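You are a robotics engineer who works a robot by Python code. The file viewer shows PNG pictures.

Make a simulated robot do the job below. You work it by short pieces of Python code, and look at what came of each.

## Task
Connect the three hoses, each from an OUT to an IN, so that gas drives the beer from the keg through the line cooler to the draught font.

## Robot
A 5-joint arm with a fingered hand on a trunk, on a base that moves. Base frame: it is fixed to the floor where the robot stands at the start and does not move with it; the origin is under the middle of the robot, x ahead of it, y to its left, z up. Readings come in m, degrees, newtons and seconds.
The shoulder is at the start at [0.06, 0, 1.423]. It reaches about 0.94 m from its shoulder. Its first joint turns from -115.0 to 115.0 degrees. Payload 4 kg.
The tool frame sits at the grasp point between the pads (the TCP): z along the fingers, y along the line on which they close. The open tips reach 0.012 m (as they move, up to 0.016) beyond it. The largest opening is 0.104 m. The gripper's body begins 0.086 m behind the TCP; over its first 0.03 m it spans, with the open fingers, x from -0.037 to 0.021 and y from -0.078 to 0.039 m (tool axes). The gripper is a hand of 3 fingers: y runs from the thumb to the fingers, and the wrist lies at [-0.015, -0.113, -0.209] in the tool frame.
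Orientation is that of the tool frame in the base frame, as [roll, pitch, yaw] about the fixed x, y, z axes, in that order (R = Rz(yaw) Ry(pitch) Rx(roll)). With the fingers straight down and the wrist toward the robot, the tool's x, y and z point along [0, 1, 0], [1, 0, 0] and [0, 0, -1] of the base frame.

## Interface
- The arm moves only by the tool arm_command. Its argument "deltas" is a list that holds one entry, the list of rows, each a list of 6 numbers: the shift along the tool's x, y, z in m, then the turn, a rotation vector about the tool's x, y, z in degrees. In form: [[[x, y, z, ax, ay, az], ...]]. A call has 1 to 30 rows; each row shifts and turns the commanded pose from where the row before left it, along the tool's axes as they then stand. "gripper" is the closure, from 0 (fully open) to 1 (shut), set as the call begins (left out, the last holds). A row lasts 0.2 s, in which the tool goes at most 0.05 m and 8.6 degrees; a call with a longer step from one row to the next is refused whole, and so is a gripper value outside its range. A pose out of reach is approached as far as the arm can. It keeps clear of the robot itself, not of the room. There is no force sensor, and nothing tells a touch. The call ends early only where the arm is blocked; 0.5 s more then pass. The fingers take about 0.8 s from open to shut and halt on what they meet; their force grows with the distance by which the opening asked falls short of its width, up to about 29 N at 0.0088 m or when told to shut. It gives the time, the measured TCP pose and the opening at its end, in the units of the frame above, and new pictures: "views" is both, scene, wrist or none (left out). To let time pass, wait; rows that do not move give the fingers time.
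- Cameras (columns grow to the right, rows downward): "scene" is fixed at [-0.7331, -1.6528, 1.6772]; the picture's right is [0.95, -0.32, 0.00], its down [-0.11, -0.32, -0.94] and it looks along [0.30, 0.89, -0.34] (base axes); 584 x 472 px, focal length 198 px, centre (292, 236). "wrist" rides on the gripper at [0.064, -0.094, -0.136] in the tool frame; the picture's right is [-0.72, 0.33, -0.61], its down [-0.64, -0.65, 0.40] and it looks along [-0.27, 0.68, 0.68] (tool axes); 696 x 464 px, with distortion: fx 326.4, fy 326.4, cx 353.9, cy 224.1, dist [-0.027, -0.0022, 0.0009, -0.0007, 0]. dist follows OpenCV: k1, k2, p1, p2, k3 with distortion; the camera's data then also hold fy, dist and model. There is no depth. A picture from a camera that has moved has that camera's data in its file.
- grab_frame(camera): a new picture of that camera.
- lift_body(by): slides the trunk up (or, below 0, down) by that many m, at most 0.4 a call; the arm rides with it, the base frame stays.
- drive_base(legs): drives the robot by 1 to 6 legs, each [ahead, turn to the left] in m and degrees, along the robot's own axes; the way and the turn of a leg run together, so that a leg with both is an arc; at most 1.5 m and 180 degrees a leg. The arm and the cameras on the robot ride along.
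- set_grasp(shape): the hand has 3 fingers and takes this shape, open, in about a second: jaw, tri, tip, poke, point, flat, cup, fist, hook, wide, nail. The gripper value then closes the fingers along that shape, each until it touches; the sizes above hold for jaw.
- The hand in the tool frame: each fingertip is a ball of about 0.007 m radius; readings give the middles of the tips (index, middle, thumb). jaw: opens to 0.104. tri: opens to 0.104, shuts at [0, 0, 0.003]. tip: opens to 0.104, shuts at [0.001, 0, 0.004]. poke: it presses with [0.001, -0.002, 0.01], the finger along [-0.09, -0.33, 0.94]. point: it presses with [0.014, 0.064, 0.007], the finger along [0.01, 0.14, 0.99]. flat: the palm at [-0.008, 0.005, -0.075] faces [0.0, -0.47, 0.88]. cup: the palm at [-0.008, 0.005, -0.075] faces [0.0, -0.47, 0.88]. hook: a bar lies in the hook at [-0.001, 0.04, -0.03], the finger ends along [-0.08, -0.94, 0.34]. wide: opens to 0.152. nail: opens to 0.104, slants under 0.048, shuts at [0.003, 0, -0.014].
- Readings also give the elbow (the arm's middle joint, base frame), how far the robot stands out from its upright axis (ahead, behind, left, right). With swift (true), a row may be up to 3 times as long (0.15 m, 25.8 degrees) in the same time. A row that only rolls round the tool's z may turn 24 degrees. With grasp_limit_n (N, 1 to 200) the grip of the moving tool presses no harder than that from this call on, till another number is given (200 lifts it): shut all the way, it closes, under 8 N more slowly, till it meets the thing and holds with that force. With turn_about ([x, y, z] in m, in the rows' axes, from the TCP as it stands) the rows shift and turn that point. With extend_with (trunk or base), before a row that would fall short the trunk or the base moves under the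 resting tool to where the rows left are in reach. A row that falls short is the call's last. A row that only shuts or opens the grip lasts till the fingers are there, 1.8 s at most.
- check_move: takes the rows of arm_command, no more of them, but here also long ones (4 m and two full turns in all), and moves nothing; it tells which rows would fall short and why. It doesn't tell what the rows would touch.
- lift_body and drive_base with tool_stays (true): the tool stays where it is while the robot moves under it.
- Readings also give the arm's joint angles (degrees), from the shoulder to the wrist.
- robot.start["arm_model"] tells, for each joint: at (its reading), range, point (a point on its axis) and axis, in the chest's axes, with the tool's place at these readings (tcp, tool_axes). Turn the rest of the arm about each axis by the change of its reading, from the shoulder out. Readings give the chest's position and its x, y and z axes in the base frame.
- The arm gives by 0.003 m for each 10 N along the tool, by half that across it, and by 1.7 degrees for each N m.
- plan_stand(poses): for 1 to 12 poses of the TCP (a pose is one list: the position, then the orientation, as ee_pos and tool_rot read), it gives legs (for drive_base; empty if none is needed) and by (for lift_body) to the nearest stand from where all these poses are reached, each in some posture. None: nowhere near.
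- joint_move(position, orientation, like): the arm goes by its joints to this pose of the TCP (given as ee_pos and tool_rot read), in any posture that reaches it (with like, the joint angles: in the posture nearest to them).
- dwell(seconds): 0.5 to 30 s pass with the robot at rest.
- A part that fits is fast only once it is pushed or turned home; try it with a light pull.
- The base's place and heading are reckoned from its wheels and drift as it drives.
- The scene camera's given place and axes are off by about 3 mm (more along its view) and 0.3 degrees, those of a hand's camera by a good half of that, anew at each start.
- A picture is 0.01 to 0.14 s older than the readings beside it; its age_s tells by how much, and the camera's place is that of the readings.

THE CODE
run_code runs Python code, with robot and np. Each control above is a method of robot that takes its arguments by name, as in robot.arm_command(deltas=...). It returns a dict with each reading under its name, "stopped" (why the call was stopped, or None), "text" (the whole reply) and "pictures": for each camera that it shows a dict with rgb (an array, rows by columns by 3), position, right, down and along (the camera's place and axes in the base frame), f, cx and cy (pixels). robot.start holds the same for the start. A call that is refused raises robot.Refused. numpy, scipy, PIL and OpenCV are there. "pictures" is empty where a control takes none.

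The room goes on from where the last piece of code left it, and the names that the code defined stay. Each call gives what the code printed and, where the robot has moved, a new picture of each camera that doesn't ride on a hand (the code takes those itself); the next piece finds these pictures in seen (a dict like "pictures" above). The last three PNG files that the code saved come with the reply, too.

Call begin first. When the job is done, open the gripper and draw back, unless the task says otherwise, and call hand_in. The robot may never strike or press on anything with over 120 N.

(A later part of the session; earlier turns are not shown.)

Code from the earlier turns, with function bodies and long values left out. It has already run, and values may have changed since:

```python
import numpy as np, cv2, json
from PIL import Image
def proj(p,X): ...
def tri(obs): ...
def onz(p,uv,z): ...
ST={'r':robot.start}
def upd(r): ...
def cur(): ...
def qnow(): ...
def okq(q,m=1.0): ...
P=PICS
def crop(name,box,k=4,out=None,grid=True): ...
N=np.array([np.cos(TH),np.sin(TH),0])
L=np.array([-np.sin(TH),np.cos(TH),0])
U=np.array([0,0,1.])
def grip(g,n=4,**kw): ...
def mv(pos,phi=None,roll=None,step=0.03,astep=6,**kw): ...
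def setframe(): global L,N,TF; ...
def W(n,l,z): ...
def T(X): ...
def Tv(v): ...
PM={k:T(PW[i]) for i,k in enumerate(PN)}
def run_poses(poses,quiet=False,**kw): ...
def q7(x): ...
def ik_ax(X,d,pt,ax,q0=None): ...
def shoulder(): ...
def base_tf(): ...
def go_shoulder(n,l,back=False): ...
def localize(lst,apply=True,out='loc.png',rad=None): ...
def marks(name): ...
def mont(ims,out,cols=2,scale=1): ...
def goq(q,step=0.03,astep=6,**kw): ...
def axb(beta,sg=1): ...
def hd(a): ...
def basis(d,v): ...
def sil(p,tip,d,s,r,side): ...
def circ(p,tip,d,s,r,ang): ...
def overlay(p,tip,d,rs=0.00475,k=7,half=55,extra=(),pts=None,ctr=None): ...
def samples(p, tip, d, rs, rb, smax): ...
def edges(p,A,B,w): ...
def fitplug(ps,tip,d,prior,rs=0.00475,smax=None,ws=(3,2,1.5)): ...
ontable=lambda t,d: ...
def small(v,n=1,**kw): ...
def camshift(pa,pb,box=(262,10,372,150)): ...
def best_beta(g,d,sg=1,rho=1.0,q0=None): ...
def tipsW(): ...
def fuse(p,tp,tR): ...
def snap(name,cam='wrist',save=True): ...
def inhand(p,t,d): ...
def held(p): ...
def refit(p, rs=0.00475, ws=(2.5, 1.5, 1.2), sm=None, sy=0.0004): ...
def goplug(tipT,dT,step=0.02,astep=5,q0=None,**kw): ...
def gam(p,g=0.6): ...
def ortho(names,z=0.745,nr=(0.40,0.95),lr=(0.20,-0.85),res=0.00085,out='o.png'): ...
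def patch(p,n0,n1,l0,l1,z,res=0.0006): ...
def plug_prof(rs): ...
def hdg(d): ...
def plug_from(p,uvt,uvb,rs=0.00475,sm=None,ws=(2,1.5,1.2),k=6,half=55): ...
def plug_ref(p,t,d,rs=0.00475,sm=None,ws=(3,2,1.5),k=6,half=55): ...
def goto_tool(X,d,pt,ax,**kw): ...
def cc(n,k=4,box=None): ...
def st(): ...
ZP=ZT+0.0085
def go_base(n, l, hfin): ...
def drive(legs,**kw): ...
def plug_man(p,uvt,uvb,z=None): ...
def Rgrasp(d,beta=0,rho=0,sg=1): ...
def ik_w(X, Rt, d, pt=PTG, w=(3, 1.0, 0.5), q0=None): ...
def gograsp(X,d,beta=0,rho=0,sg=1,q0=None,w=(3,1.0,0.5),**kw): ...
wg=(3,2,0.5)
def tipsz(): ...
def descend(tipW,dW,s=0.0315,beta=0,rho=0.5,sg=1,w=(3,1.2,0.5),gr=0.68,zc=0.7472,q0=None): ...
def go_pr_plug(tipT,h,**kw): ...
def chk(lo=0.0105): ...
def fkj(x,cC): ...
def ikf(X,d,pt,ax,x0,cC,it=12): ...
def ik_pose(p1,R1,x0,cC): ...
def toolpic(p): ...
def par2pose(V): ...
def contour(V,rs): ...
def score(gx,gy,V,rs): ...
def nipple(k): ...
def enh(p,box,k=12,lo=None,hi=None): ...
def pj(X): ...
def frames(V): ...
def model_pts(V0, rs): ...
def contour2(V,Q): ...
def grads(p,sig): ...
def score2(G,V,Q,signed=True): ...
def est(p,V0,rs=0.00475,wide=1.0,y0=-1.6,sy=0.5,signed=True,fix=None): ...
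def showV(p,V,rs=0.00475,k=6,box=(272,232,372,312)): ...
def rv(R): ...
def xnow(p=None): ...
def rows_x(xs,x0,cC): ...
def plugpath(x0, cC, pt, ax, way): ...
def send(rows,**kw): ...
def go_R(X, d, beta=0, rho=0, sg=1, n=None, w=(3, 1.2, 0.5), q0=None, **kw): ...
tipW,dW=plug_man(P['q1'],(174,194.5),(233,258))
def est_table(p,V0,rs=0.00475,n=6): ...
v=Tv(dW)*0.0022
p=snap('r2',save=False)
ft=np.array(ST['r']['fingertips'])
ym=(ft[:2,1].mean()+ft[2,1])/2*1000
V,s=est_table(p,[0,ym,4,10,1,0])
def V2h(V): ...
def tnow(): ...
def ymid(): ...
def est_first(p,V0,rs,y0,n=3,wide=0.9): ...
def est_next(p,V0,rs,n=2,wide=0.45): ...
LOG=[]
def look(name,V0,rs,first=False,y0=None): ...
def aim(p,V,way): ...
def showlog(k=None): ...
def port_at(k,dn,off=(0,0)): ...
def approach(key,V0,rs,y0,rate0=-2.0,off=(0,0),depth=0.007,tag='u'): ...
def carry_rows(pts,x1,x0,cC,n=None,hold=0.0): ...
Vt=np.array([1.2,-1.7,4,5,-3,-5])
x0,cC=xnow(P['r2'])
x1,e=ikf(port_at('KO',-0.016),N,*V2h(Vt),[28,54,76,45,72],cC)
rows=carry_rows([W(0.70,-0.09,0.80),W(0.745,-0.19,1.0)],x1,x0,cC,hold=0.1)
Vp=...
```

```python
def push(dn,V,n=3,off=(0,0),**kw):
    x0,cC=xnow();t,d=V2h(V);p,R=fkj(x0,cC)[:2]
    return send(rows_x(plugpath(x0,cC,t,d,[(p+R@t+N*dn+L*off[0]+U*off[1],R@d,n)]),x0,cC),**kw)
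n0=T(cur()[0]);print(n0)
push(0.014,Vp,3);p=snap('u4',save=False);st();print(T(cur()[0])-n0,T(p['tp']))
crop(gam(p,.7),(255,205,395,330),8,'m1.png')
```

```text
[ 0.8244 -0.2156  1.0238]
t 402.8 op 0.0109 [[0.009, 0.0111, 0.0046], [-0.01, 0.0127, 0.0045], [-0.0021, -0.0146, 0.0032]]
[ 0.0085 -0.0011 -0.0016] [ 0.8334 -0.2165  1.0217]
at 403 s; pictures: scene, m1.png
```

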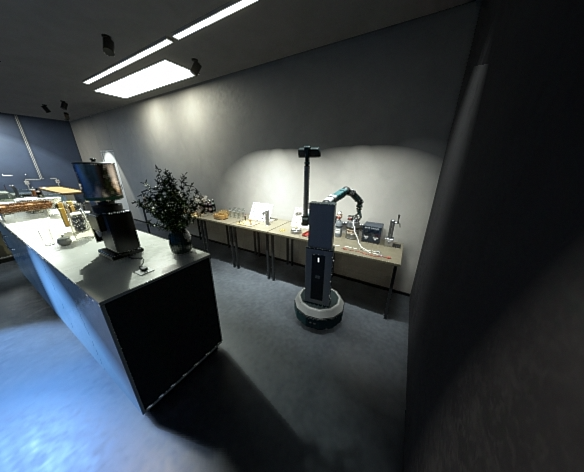

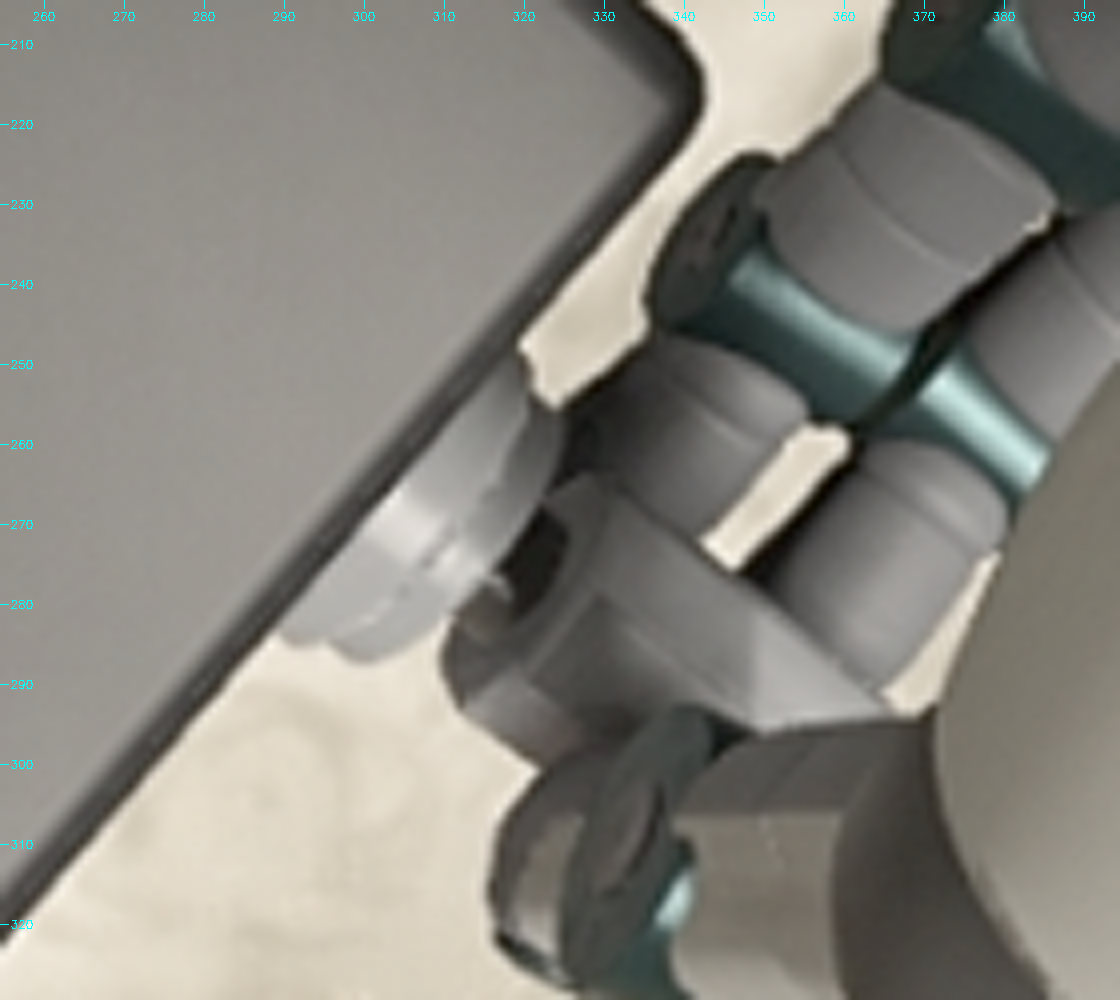

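```python
p2_=snap('u5',save=False);r=upd(robot.dwell(seconds=0.5));st();print(T(cur()[0]))
p=snap('u6',save=False)
ims=[overlay(gam(q,.7),port_at('KO',dn),N,k=7,half=48,extra=nipple('KO'),ctr=(325,275)) for q,dn in[(P['u3'],0.0065),(p,0.0135)]]
mont(ims,'m1.png')
for n in('u2','u3','u4','u6'): print(n,T(P[n]['tp']),np.round(Tv(P[n]['tR'].T),3).tolist())
```

```text
t 403.4 op 0.0094 [[0.0085, 0.0102, 0.0043], [-0.0091, 0.0128, 0.0043], [-0.0037, -0.0149, 0.0033]]
[ 0.8333 -0.2169  1.0224]
u2 [ 0.8106 -0.2133  1.0243] [[1.0, -0.02, -0.002], [-0.017, -0.798, -0.602], [0.011, 0.602, -0.798]]
u3 [ 0.8231 -0.2158  1.0234] [[0.999, 0.009, -0.053], [-0.026, -0.788, -0.615], [-0.047, 0.616, -0.787]]
u4 [ 0.8334 -0.2165  1.0217] [[0.998, 0.008, -0.059], [-0.03, -0.787, -0.617], [-0.051, 0.617, -0.785]]
u6 [ 0.8338 -0.2167  1.0219] [[0.998, 0.008, -0.059], [-0.03, -0.787, -0.617], [-0.051, 0.617, -0.785]]
at 403 s; pictures: scene, m1.png
```

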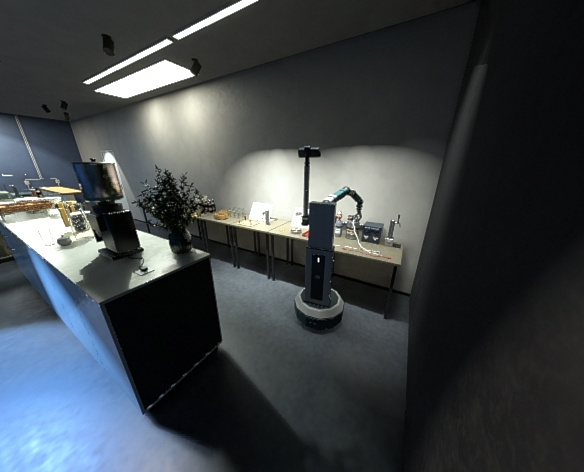

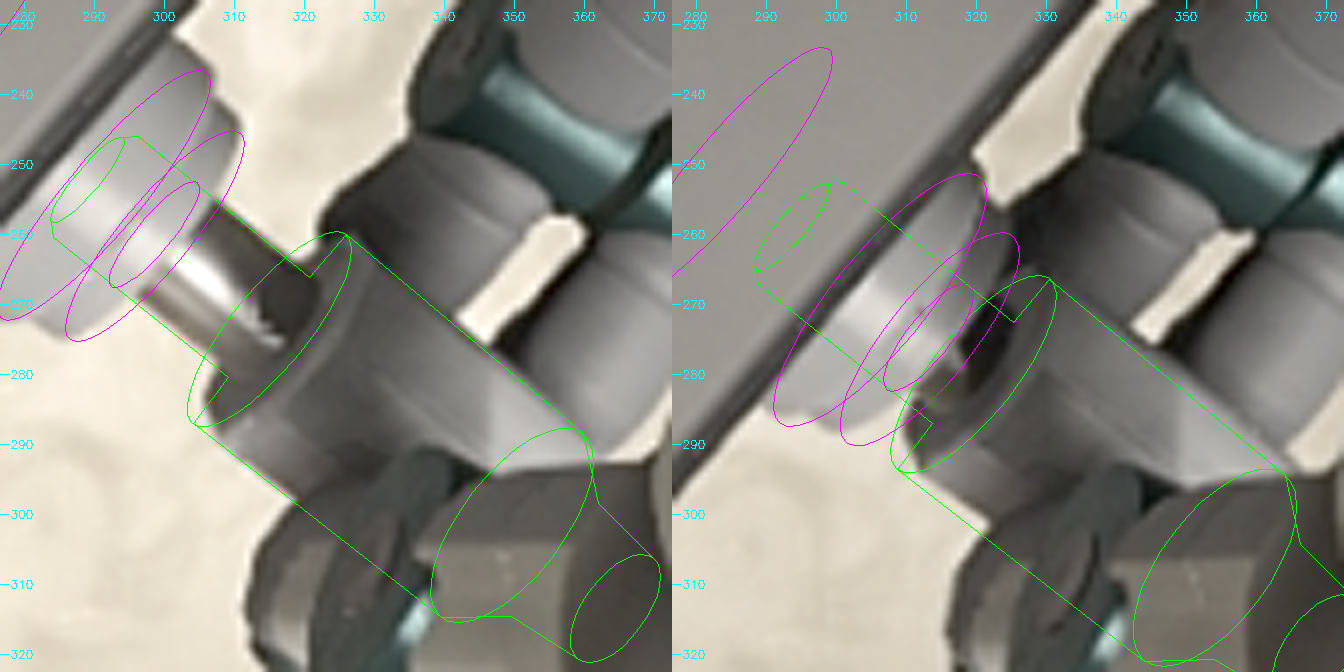

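```python
n0=T(cur()[0])
push(0.007,Vp,3,off=(0.0012,0),gripper=1.0,grasp_limit_n=200);p=snap('u7',save=False);st();print(T(cur()[0])-n0,T(p['tp']))
mont([crop(gam(p,.7),(277,227,373,323),7),overlay(gam(p,.7),port_at('KO',0.018),N,k=7,half=48,extra=nipple('KO'),ctr=(325,275))],'m1.png')
```

```text
t 404.3 op 0.0088 [[0.0088, 0.0109, 0.0041], [-0.0084, 0.0117, 0.0031], [-0.002, -0.0144, 0.003]]
[0.0053 0.0018 0.0001] [ 0.8381 -0.2155  1.0223]
at 404 s; pictures: scene, m1.png
```

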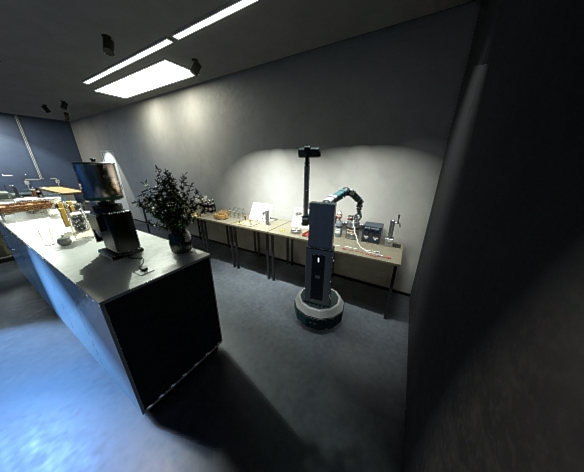

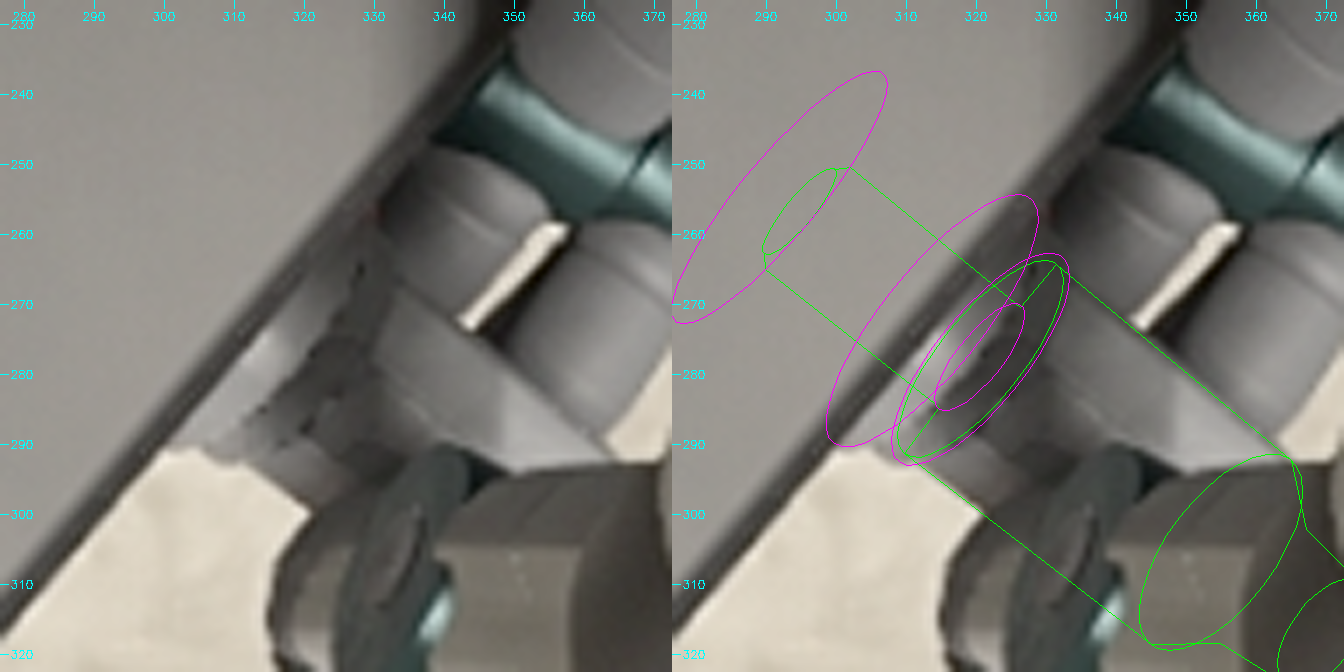

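```python
push(-0.006,Vp,2);a=snap('u8',save=False);print(T(a['tp']))
push(-0.005,Vp,2,gripper=1.0,grasp_limit_n=6);b=snap('u9',save=False);print(T(b['tp']));st()
grip(0.62,n=3)
pp,R=cur();x0,cC=xnow()
mv(pp-R[:,2]*0.045-N*0.012,step=0.015)
mv(W(0.76,-0.24,1.10),65,70,astep=7);c=snap('u10')
mont([crop(gam(q,.7),(267,217,373,323),6) for q in(a,b)],'m1.png')
uv=proj(c,port_at('KO',0)).astype(int);crop(gam(c,.7),(uv[0]-50,uv[1]-50,uv[0]+70,uv[1]+70),7,'m2.png')
```

```text
[ 0.8376 -0.2162  1.0225]
[ 0.8353 -0.2169  1.024 ]
t 406.3 op 0.0104 [[0.0088, 0.0113, 0.0038], [-0.0082, 0.0117, 0.0042], [0.0034, -0.0161, 0.0029]]
at [ 0.8242 -0.2436  1.0584] err mm [-0.3 -1.  -1. ] deg [ 0.07 -0.14  0.22] q [30.1, 59.0, 0.0, 60.4, 0.0, 63.7, 71.1] op 0.0402 cz 1.293
at [ 0.7602 -0.2384  1.1003] err mm [0.2 1.6 0.3] deg [ 0.04  0.1  -0.04] q [32.0, 31.5, 0.0, 108.7, 0.0, 14.9, 70.1] op 0.0402 cz 1.293
at 411 s; pictures: scene, u10.png, m1.png, m2.png
```

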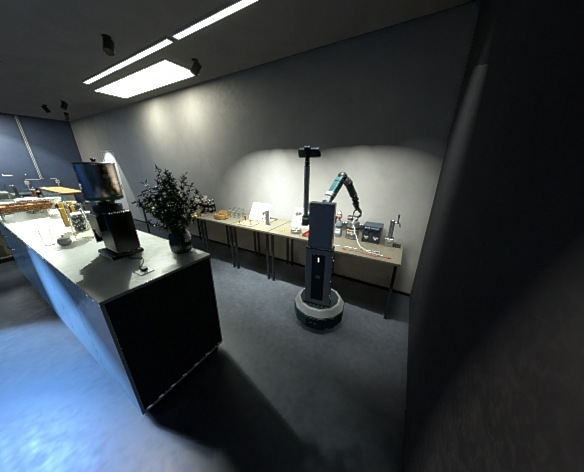

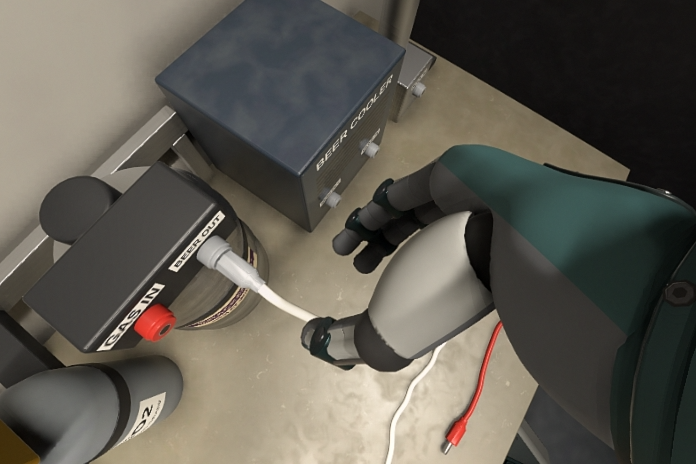

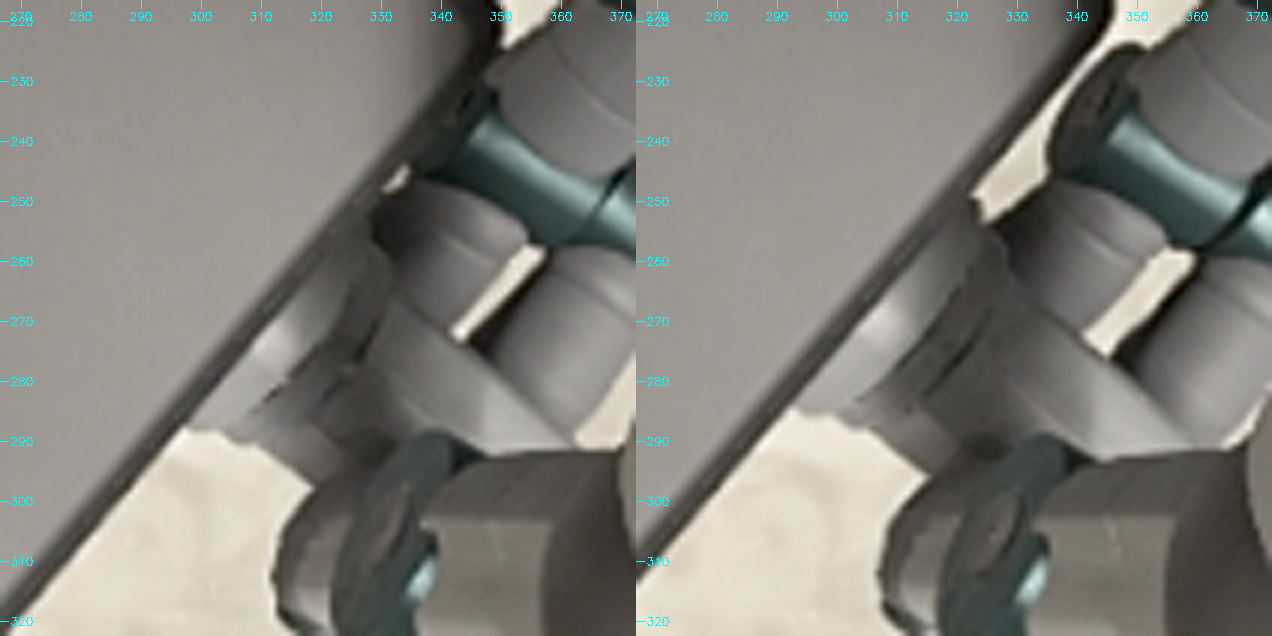

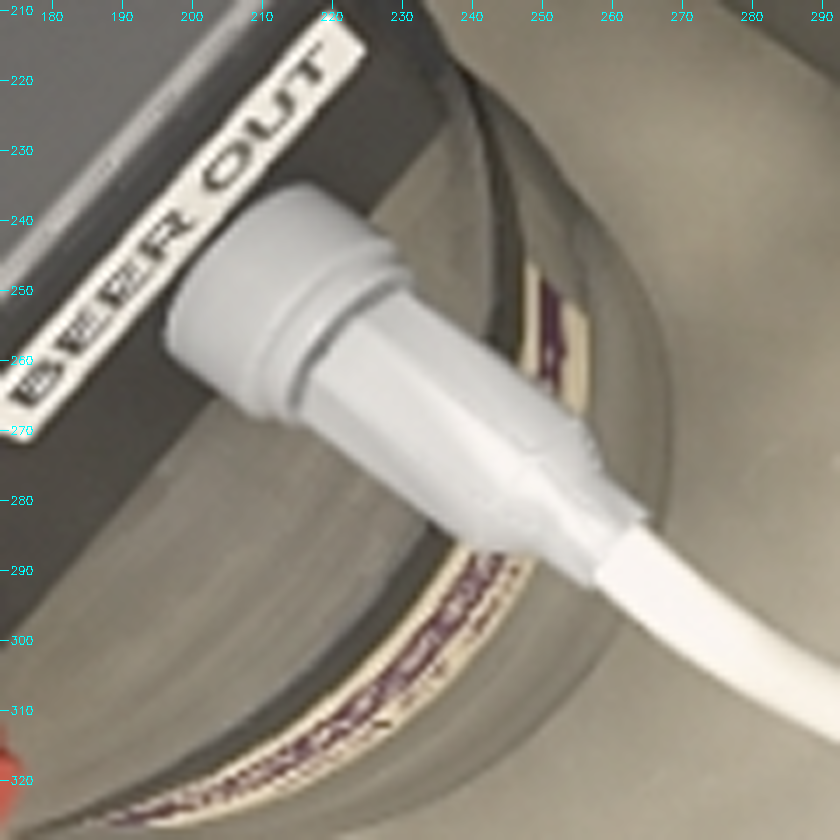

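```python
mv(W(0.63,-0.30,1.08),60,20,astep=7);snap('v1',save=False)
mv(W(0.58,-0.47,1.0),60,0,astep=7);snap('v2',save=False)
mv(W(0.56,-0.66,0.96),58,0,astep=7);snap('v3',save=False)
ortho(['v1','v2','v3'])
mont([P[n]['rgb'] for n in('v1','v2','v3')],'m1.png')
```

```text
at [ 0.6312 -0.3014  1.0793] err mm [ 1.2 -1.4 -0.7] deg [-0.01 -0.21 -0.2 ] q [43.5, 24.2, 0.0, 126.1, 0.0, -0.5, 20.2] op 0.0402 cz 1.293
at [ 0.5795 -0.471   1.0015] err mm [-0.5 -1.   1.5] deg [0.16 0.26 0.02] q [60.2, 42.7, 0.0, 108.8, 0.0, -1.3, -0.2] op 0.0402 cz 1.293
at [ 0.5603 -0.6616  0.9601] err mm [ 0.3 -1.6  0.1] deg [-0.06  0.09  0.08] q [71.5, 64.3, 0.0, 71.3, 0.0, 12.4, 0.0] op 0.0402 cz 1.2931
at 417 s; pictures: scene, o.png, m1.png
```

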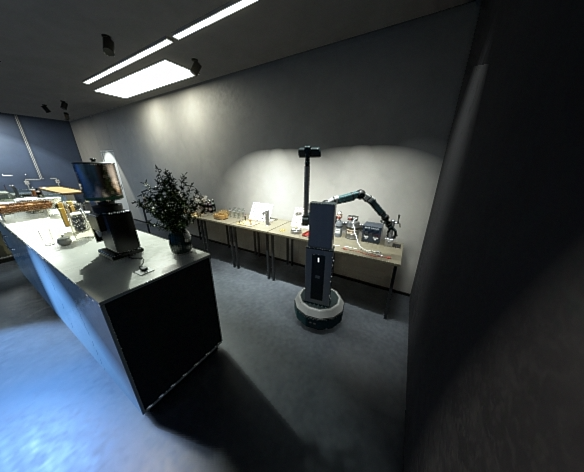

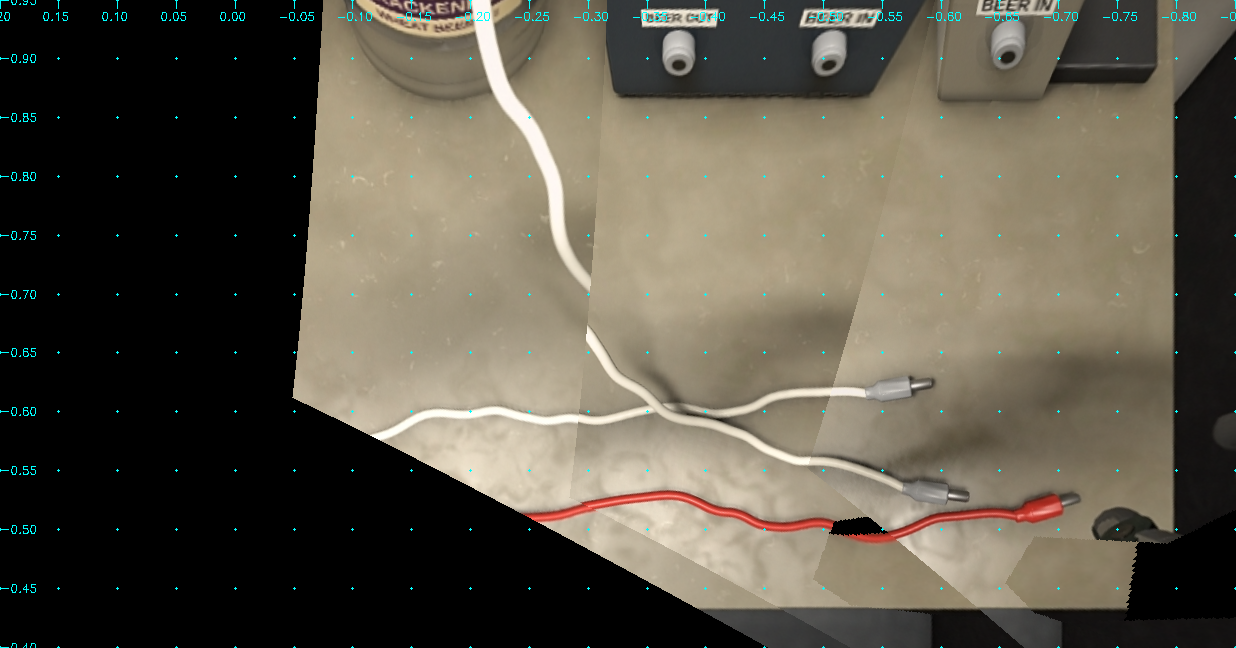

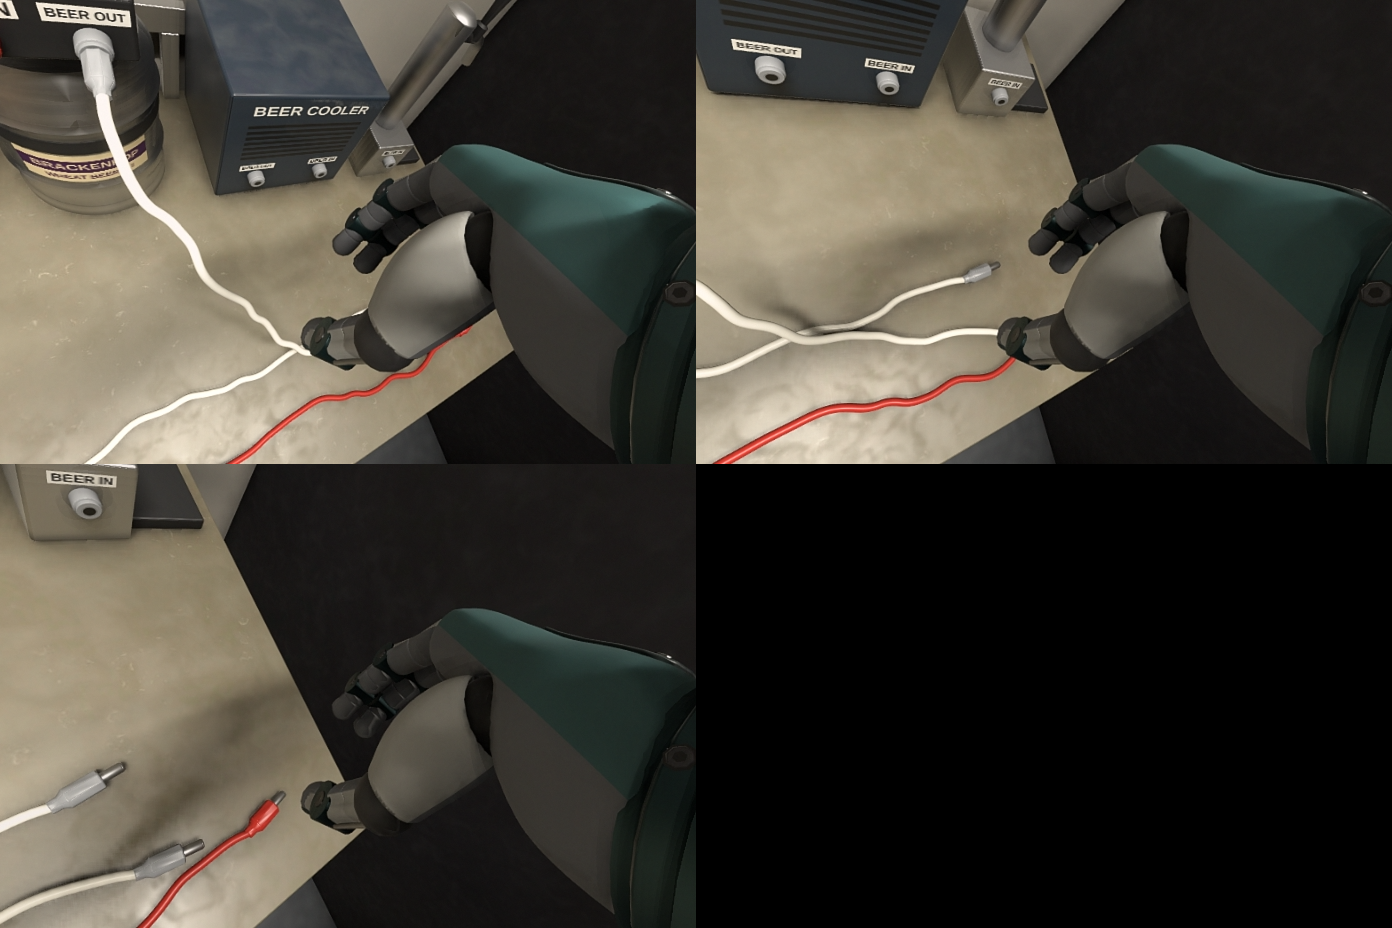

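```python
print('cooler TL',[np.round(T(x),4) if i==0 else x for i,x in enumerate(tri([(P['u10'],(305,181)),(P['v1'],(229,98)),(P['h2'],(304,155)),(P['h1'],(346,143))]))])
print('cooler TR',[np.round(T(x),4) if i==0 else x for i,x in enumerate(tri([(P['u10'],(405,50)),(P['v1'],(388,93)),(P['h3'],(264,48)),(P['h1'],(441,57))]))])
print('font column base front',T(onz(P['v3'],(88,0),0.84)),T(onz(P['v2'],(307,52),0.84)),T(onz(P['h3'],(292,119),0.84)))
mv(W(0.55,-0.45,1.05),55,10,astep=7)
x0,cC=xnow();x1=x0.copy();x1[1:4]=[28,140,-28];x1[0]=-30
print(T(fkj(x1,cC)[0]),[np.round(T(fkj(x0+(x1-x0)*f,cC)[0]),2) for f in(.2,.4,.6,.8)])
```

```text
cooler TL [array([ 0.8556, -0.3174,  0.9729]), [[-0.6, 0.9], [2.4, 0.7], [-0.4, 1.8], [-0.5, -1.4]]]
cooler TR [array([ 0.8687, -0.5376,  0.9639]), [[-0.9, -0.5], [0.8, 4.2], [-3.5, -0.4], [-0.3, -2.4]]]
font column base front [ 0.8651 -0.6447  0.84  ] [ 0.905 -0.64   0.84 ] [ 0.9137 -0.6252  0.84  ]
at [ 0.5484 -0.4483  1.0508] err mm [-1.6  1.7  0.8] deg [-0.15 -0.18  0.08] q [62.0, 31.2, 0.0, 122.3, 0.0, -8.8, 10.0] op 0.0402 cz 1.293
[0.5439 0.232  1.0352] [array([ 0.64, -0.32,  1.05]), array([ 0.69, -0.17,  1.04]), array([ 0.69, -0.02,  1.04]), array([0.63, 0.12, 1.04])]
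at 420 s; pictures: scene
```

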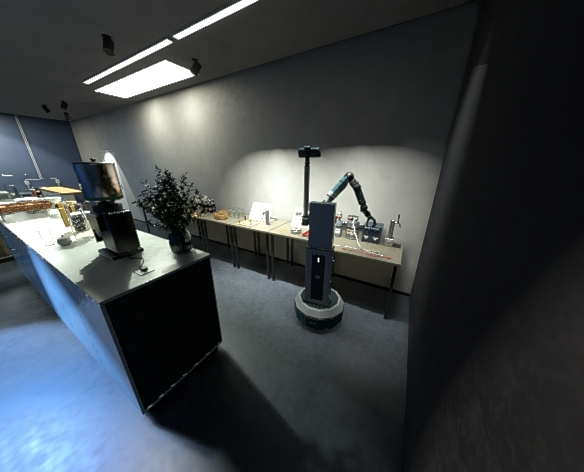

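```python
def jmove(x1,n=None,**kw):
    x0,cC=xnow();x1=np.array(x1,float)
    for n in range(n or 1,200):
        rows=np.array(rows_x([x0+(x1-x0)*f for f in np.arange(1,n+1)/n],x0,cC))
        if np.linalg.norm(rows[:,3:],axis=1).max()<7.5 and np.linalg.norm(rows[:,:3],axis=1).max()<0.042: break
    for i in range(0,n,30):
        r=send(rows[i:i+30].tolist(),**kw)
        if r['stopped']: break
    print('jmove',T(cur()[0]),r['joint angles']);return r
TRV=np.array([0,12,138,-5,20.])
x0,cC=xnow();print(T(fkj(TRV,cC)[0]))
def travel(q1):
    x=TRV.copy();x[0]=qnow()[0];jmove(x);x[0]=q1;jmove(x)
travel(-20)
drive(go_base(0.205,-0.40,-10))
mv(W(0.66,-0.46,1.02),50,45,astep=7);snap('w1',save=False)
mv(W(0.71,-0.54,0.90),50,60,astep=7);snap('w2',save=False)
mv(W(0.75,-0.50,0.85),55,70,astep=7);snap('w3',save=False)
def boxlines(name):
    p=P[name];im=marks(name)
    for a,b in[((.87,-.32,.961),(.87,-.54,.961)),((.87,-.32,.961),(.87,-.32,.741)),((.87,-.54,.961),(.87,-.54,.741)),((.87,-.32,.741),(.87,-.54,.741)),((.87,-.32,.961),(1.07,-.32,.961)),((.87,-.54,.961),(1.07,-.54,.961))]:
        X=np.array([W(*(np.array(a)+(np.array(b)-a)*f)) for f in np.linspace(0,1,25)]);v=X-p['position'];X=X[v@p['along']>0.55*np.linalg.norm(v,axis=1)]
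        if len(X)>1: cv2.polylines(im,[proj(p,X).round().astype(np.int32)],False,(255,0,255),1)
    return im
mont([marks(n) for n in('w1','w2','w3')],'m1.png')
```

```text
[0.6439 0.0389 1.12  ]
jmove [ 0.5059 -0.3784  1.1173] [61.7, 12.0, 0.0, 138.5, 0.0, -5.6, 20.4]
jmove [0.5854 0.1745 1.1221] [-19.5, 11.5, 0.0, 138.1, 0.0, -4.4, 19.8]
[[0.0, 77.413], [-0.325, 0.0], [0.0, -96.676]]
None (array([ 0.162 , -0.3856]), np.float64(-9.275442206337045)) [ 0.2212 -0.3952  1.2918] [ 0.6358 -0.2931  1.1203]
at [ 0.6596 -0.4563  1.021 ] err mm [-0.4  3.7  1. ] deg [ 0.42 -0.26 -0.  ] q [3.4, 33.2, 0.0, 139.0, 0.0, -32.4, 45.6] op 0.0402 cz 1.2919
at [ 0.7106 -0.5433  0.9005] err mm [ 0.6 -3.3  0.5] deg [-0.3   0.36  0.24] q [11.8, 58.7, 0.0, 118.7, 0.0, -37.1, 59.4] op 0.0402 cz 1.2919
at [ 0.7488 -0.4994  0.8496] err mm [-1.2  0.6 -0.4] deg [ 0.17 -0.16 -0.2 ] q [5.9, 67.3, 0.0, 107.0, 0.0, -29.3, 70.4] op 0.0402 cz 1.2919
at 439 s; pictures: scene, m1.png
```

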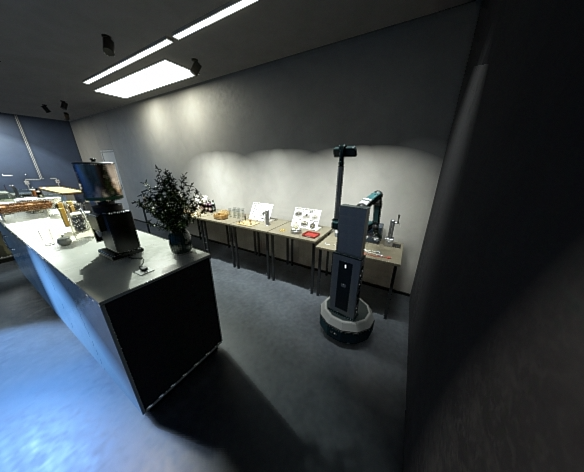

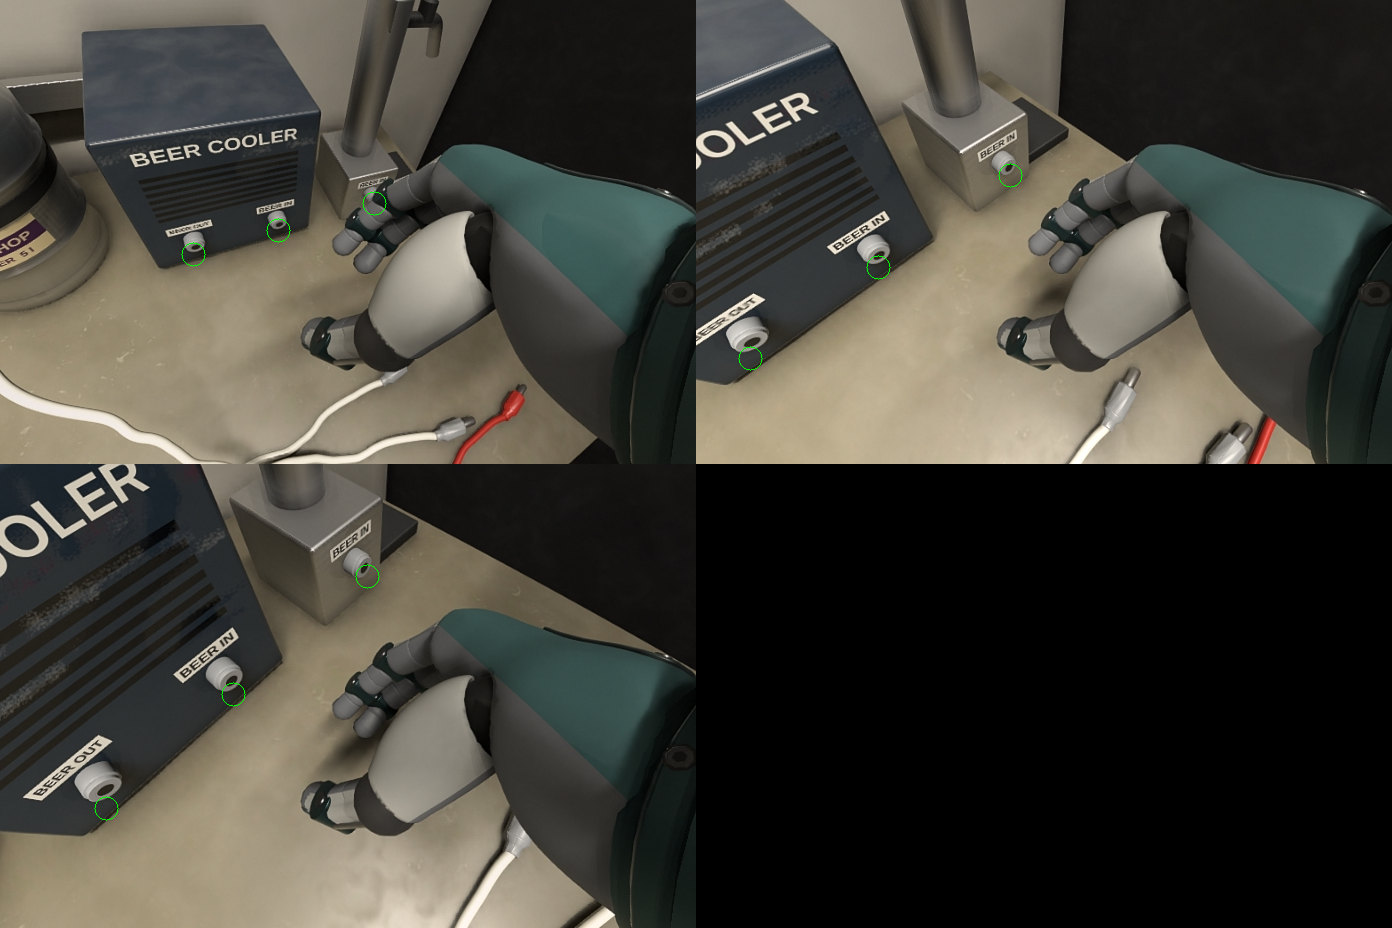

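```python
localize([('w1','CO',(194,246)),('w1','CI',(277,222)),('w2','CO',(56,341)),('w2','CI',(181,255)),('w2','FI',(313,168)),('w3','CO',(106,326)),('w3','CI',(232,218)),('w3','FI',(365,105))])
print(shoulder())
mont([boxlines('w1')[:300,40:440],boxlines('w2')[:300,:400]],'m1.png',scale=1.8)
```

```text
shift mm [11.4203 -5.7384  0.4931] deg -0.3053999012964417 sd [0.4288 0.35   1.3475 0.2933] res [[1.2, -0.6], [0.7, -0.6], [0.3, 1.0], [-0.0, 0.8], [0.1, 0.8], [-0.5, 0.4], [-0.7, 0.3], [-0.4, 0.4]] chi 10.469107709011345
[ 0.2102 -0.3929  1.2919]
at 439 s; pictures: loc.png, m1.png
```

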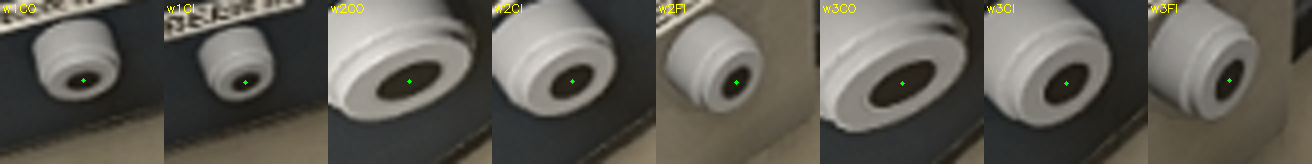

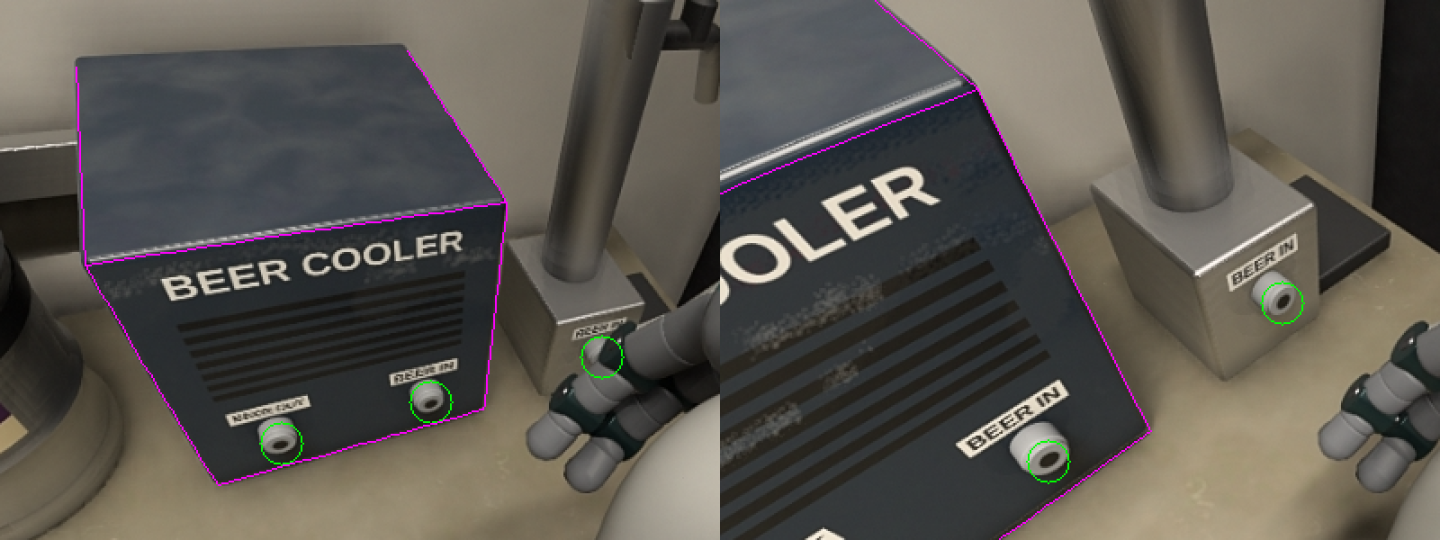

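```python
Q0=[10,80,0,110,0,-45,0]
mv(W(0.62,-0.52,0.88),55,20,astep=7,gripper=0.92)
gograsp(W(0.53,-0.60,0.83),hd(60),0,0,w=wg,q0=Q0,astep=7);p=snap('x1',save=False)
gograsp(W(0.519,-0.53,0.79),hd(66),0,0,w=wg,q0=Q0,astep=7);p=snap('x2',save=False)
ortho(['x1'],nr=(0.42,0.68),lr=(-0.35,-0.78),res=0.0004);print(T(tipsW()))
mont([P[n]['rgb'] for n in('x1','x2')],'m1.png')
```

```text
at [ 0.6218 -0.5198  0.8799] err mm [ 1.8  0.2 -0.1] deg [-0.15 -0.33 -0.06] q [11.8, 57.0, 0.0, 127.0, 0.0, -39.4, 20.1] op 0.0067 cz 1.2918
ori err (rho,beta,yaw) [ 0.   0.4 -4.6] at [ 0.529  -0.6008  0.834 ] err mm [-1.  -0.8  0.5] deg [ 0.08  0.07 -0.07] q [26.2, 66.1, 0.0, 129.3, 0.0, -52.4, -0.7] op 0.0067 cz 1.2919
ori err (rho,beta,yaw) [ 0.   0.2 -2.1] at [ 0.519  -0.5308  0.7936] err mm [ 0.  -0.8  0.1] deg [-0.18  0.09  0.12] q [17.5, 75.5, 0.0, 129.0, 0.0, -61.4, -0.6] op 0.0067 cz 1.2918
[[ 0.5323 -0.5281  0.7897]
 [ 0.5257 -0.5434  0.7901]
 [ 0.5079 -0.5252  0.7914]]
at 444 s; pictures: scene, o.png, m1.png
```

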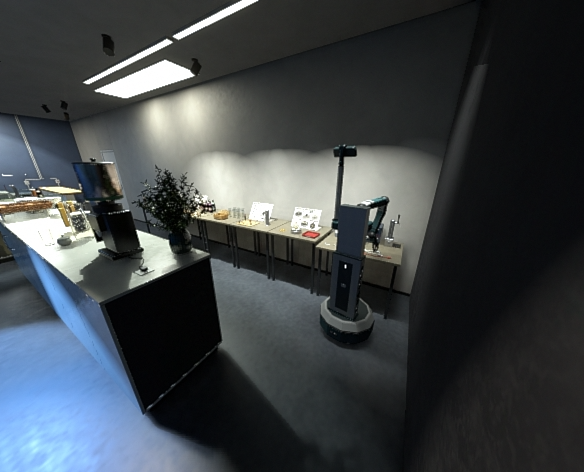

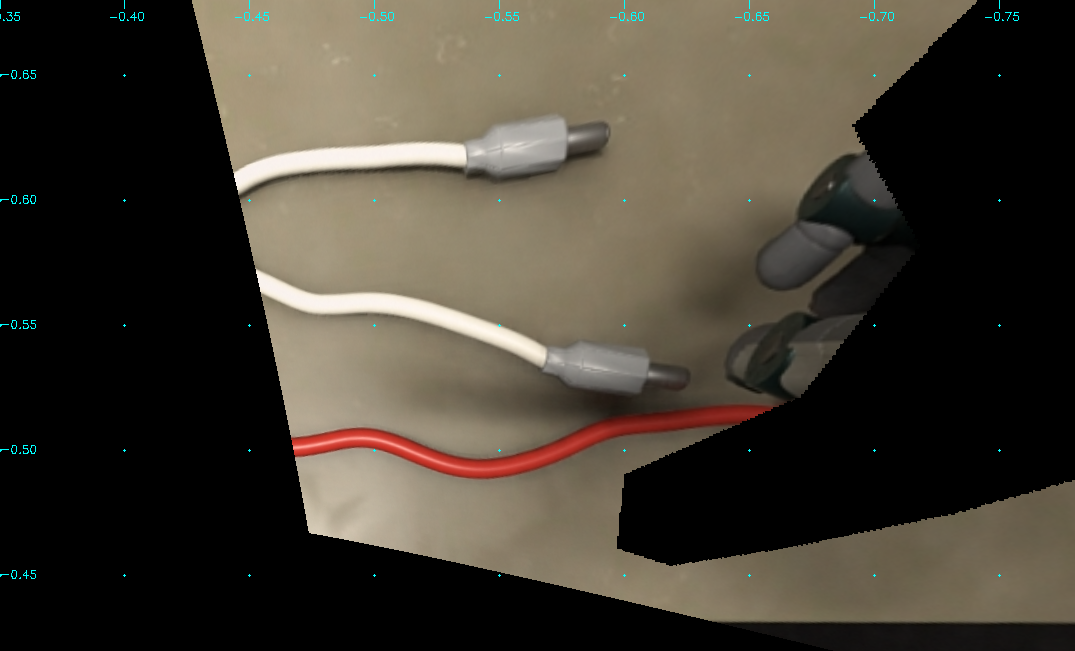

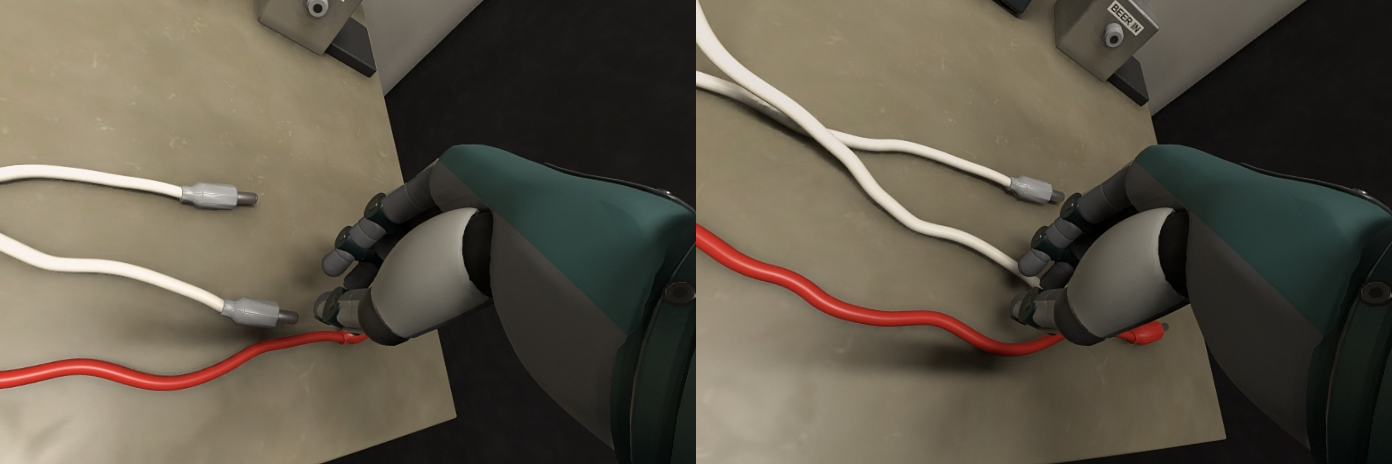

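```python
gograsp(W(0.522,-0.535,0.7503),hd(65),0,0,w=wg,step=0.015);print(tipsz())
gograsp(W(0.570,-0.540,0.7503),hd(66),0,0,w=wg,step=0.008);print(tipsz())
gograsp(W(0.562,-0.540,0.7505),hd(66),0,0,w=wg,step=0.008)
gograsp(W(0.560,-0.540,0.80),hd(66),0,0,w=wg,step=0.02)
gograsp(W(0.55,-0.62,0.83),hd(56),0,0,w=wg,astep=7);p=snap('x3',save=False)
ortho(['x3'],z=ZP,nr=(0.42,0.68),lr=(-0.35,-0.78),res=0.0004)
```

```text
ori err (rho,beta,yaw) [ 0.   0.2 -1.7] at [ 0.5229 -0.5357  0.7535] err mm [ 0.9 -0.7 -0.3] deg [0.1  0.06 0.  ] q [17.9, 82.3, 0.0, 121.9, 0.0, -61.1, -0.2] op 0.0067 cz 1.2919
[0.7497 0.7499 0.7513]
ori err (rho,beta,yaw) [ 0.   0.  -0.4] at [ 0.5685 -0.5384  0.7534] err mm [-1.5  1.6 -0.4] deg [-0.02  0.12  0.18] q [15.4, 80.2, 0.0, 116.6, 0.0, -53.7, -0.1] op 0.0067 cz 1.2918
[0.7496 0.7498 0.7512]
ori err (rho,beta,yaw) [ 0.   0.1 -0.9] at [ 0.5618 -0.5408  0.7543] err mm [-0.2 -0.8  0.3] deg [ 0.11  0.06 -0.17] q [16.1, 80.2, 0.0, 117.5, 0.0, -54.6, 0.0] op 0.0067 cz 1.2918
ori err (rho,beta,yaw) [ 0.   0.1 -1. ] at [ 0.5605 -0.5404  0.8046] err mm [ 0.5 -0.4  1.1] deg [0.12 0.05 0.03] q [16.1, 71.5, 0.0, 125.3, 0.0, -53.7, 0.0] op 0.0067 cz 1.2918
ori err (rho,beta,yaw) [ 0.   0.2 -1.6] at [ 0.5502 -0.6175  0.8334] err mm [ 0.2  2.5 -0.1] deg [ 0.11 -0.45 -0.28] q [26.7, 65.8, 0.0, 125.4, 0.0, -48.6, 0.3] op 0.0067 cz 1.2918
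at 450 s; pictures: scene, o.png
```

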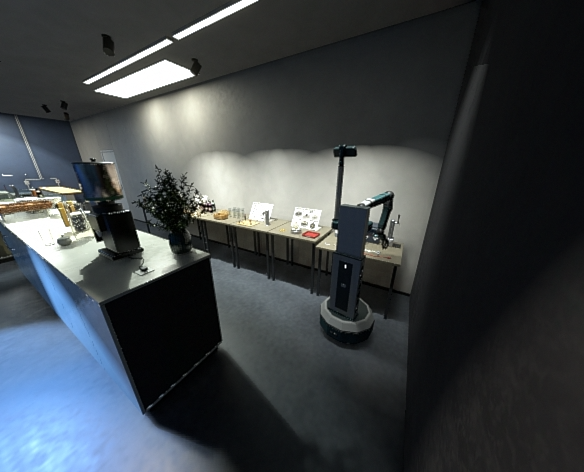

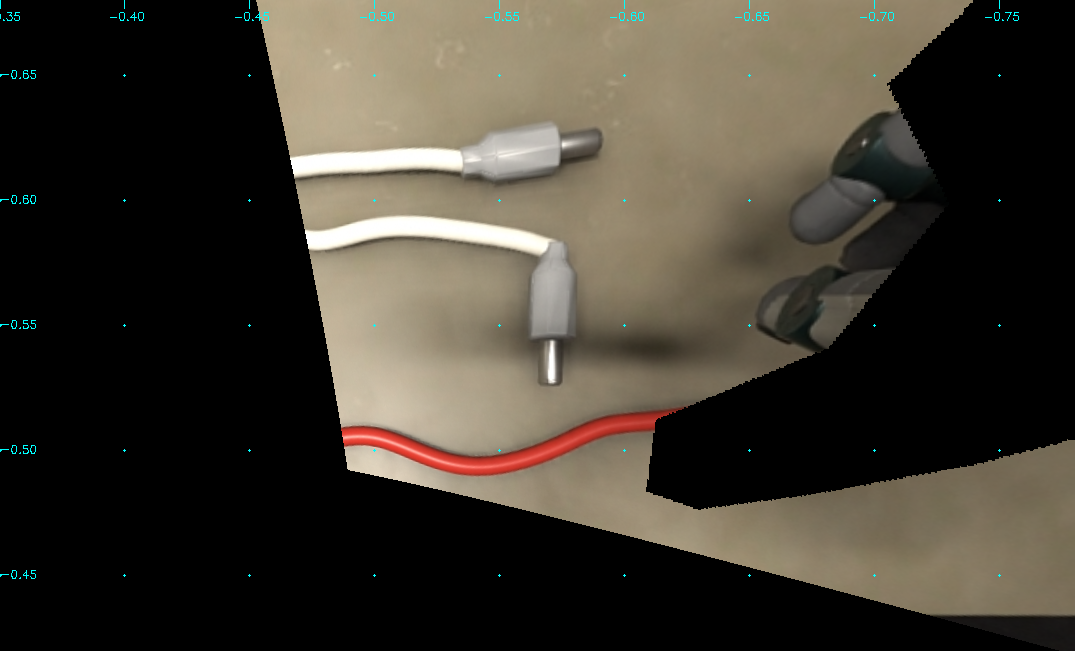

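```python
gograsp(W(0.532,-0.528,0.79),hd(67),0,-18,w=wg,astep=7);print(T(tipsW()))
gograsp(W(0.532,-0.528,0.7535),hd(67),0,-18,w=wg,step=0.012);print(T(tipsW()))
gograsp(W(0.534,-0.580,0.7535),hd(61),0,-18,w=wg,step=0.008);print(T(tipsW()))
gograsp(W(0.531,-0.574,0.756),hd(61),0,-18,w=wg,step=0.008)
gograsp(W(0.531,-0.574,0.80),hd(61),0,-10,w=wg,step=0.02)
gograsp(W(0.54,-0.64,0.83),hd(54),0,0,w=wg,astep=7);p=snap('x4',save=False)
ortho(['x4'],z=ZP,nr=(0.42,0.68),lr=(-0.35,-0.78),res=0.0004)
```

```text
ori err (rho,beta,yaw) [ 0.   0.3 -1.4] at [ 0.5322 -0.5305  0.7913] err mm [-0.8 -2.  -2. ] deg [-0.08  0.37  0.24] q [16.3, 68.4, 0.0, 120.9, 0.0, -28.1, -1.2] op 0.0067 cz 1.2918
[[ 0.5438 -0.5266  0.7842]
 [ 0.5377 -0.5422  0.7843]
 [ 0.5209 -0.5252  0.7931]]
ori err (rho,beta,yaw) [ 0.   0.3 -1.4] at [ 0.534  -0.5281  0.7588] err mm [1.  0.3 2. ] deg [-0.23 -0.44  0.13] q [16.0, 74.4, 0.0, 116.7, 0.0, -30.4, -0.8] op 0.0067 cz 1.2919
[[ 0.5458 -0.5243  0.7519]
 [ 0.5397 -0.5399  0.7519]
 [ 0.5227 -0.5228  0.7604]]
ori err (rho,beta,yaw) [ 0.   0.4 -2. ] at [ 0.5341 -0.58    0.7568] err mm [-0.8  0.5 -0. ] deg [ 0.09 -0.06  0.1 ] q [23.1, 74.5, 0.0, 112.4, 0.0, -25.9, -1.0] op 0.0067 cz 1.2918
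[[ 0.5462 -0.5776  0.7498]
 [ 0.5383 -0.5923  0.7498]
 [ 0.5235 -0.5734  0.7585]]
ori err (rho,beta,yaw) [ 0.   0.3 -1.6] at [ 0.5318 -0.5748  0.7585] err mm [-0.1 -0.3 -0.8] deg [ 0.11 -0.07 -0.28] q [22.7, 74.1, 0.0, 113.4, 0.0, -26.5, -0.7] op 0.0067 cz 1.2918
ori err (rho,beta,yaw) [ 0.   0.3 -2.2] at [ 0.5319 -0.5747  0.8042] err mm [ 0.4 -0.4  0.8] deg [0.14 0.04 0.25] q [22.6, 67.9, 0.0, 123.4, 0.0, -38.2, -0.6] op 0.0067 cz 1.2918
ori err (rho,beta,yaw) [ 0.   0.2 -2.6] at [ 0.5388 -0.6378  0.8332] err mm [-1.3  2.2 -0.3] deg [0.09 0.06 0.05] q [29.9, 65.6, 0.0, 124.9, 0.0, -47.4, -0.3] op 0.0067 cz 1.2918
at 458 s; pictures: scene, o.png
```

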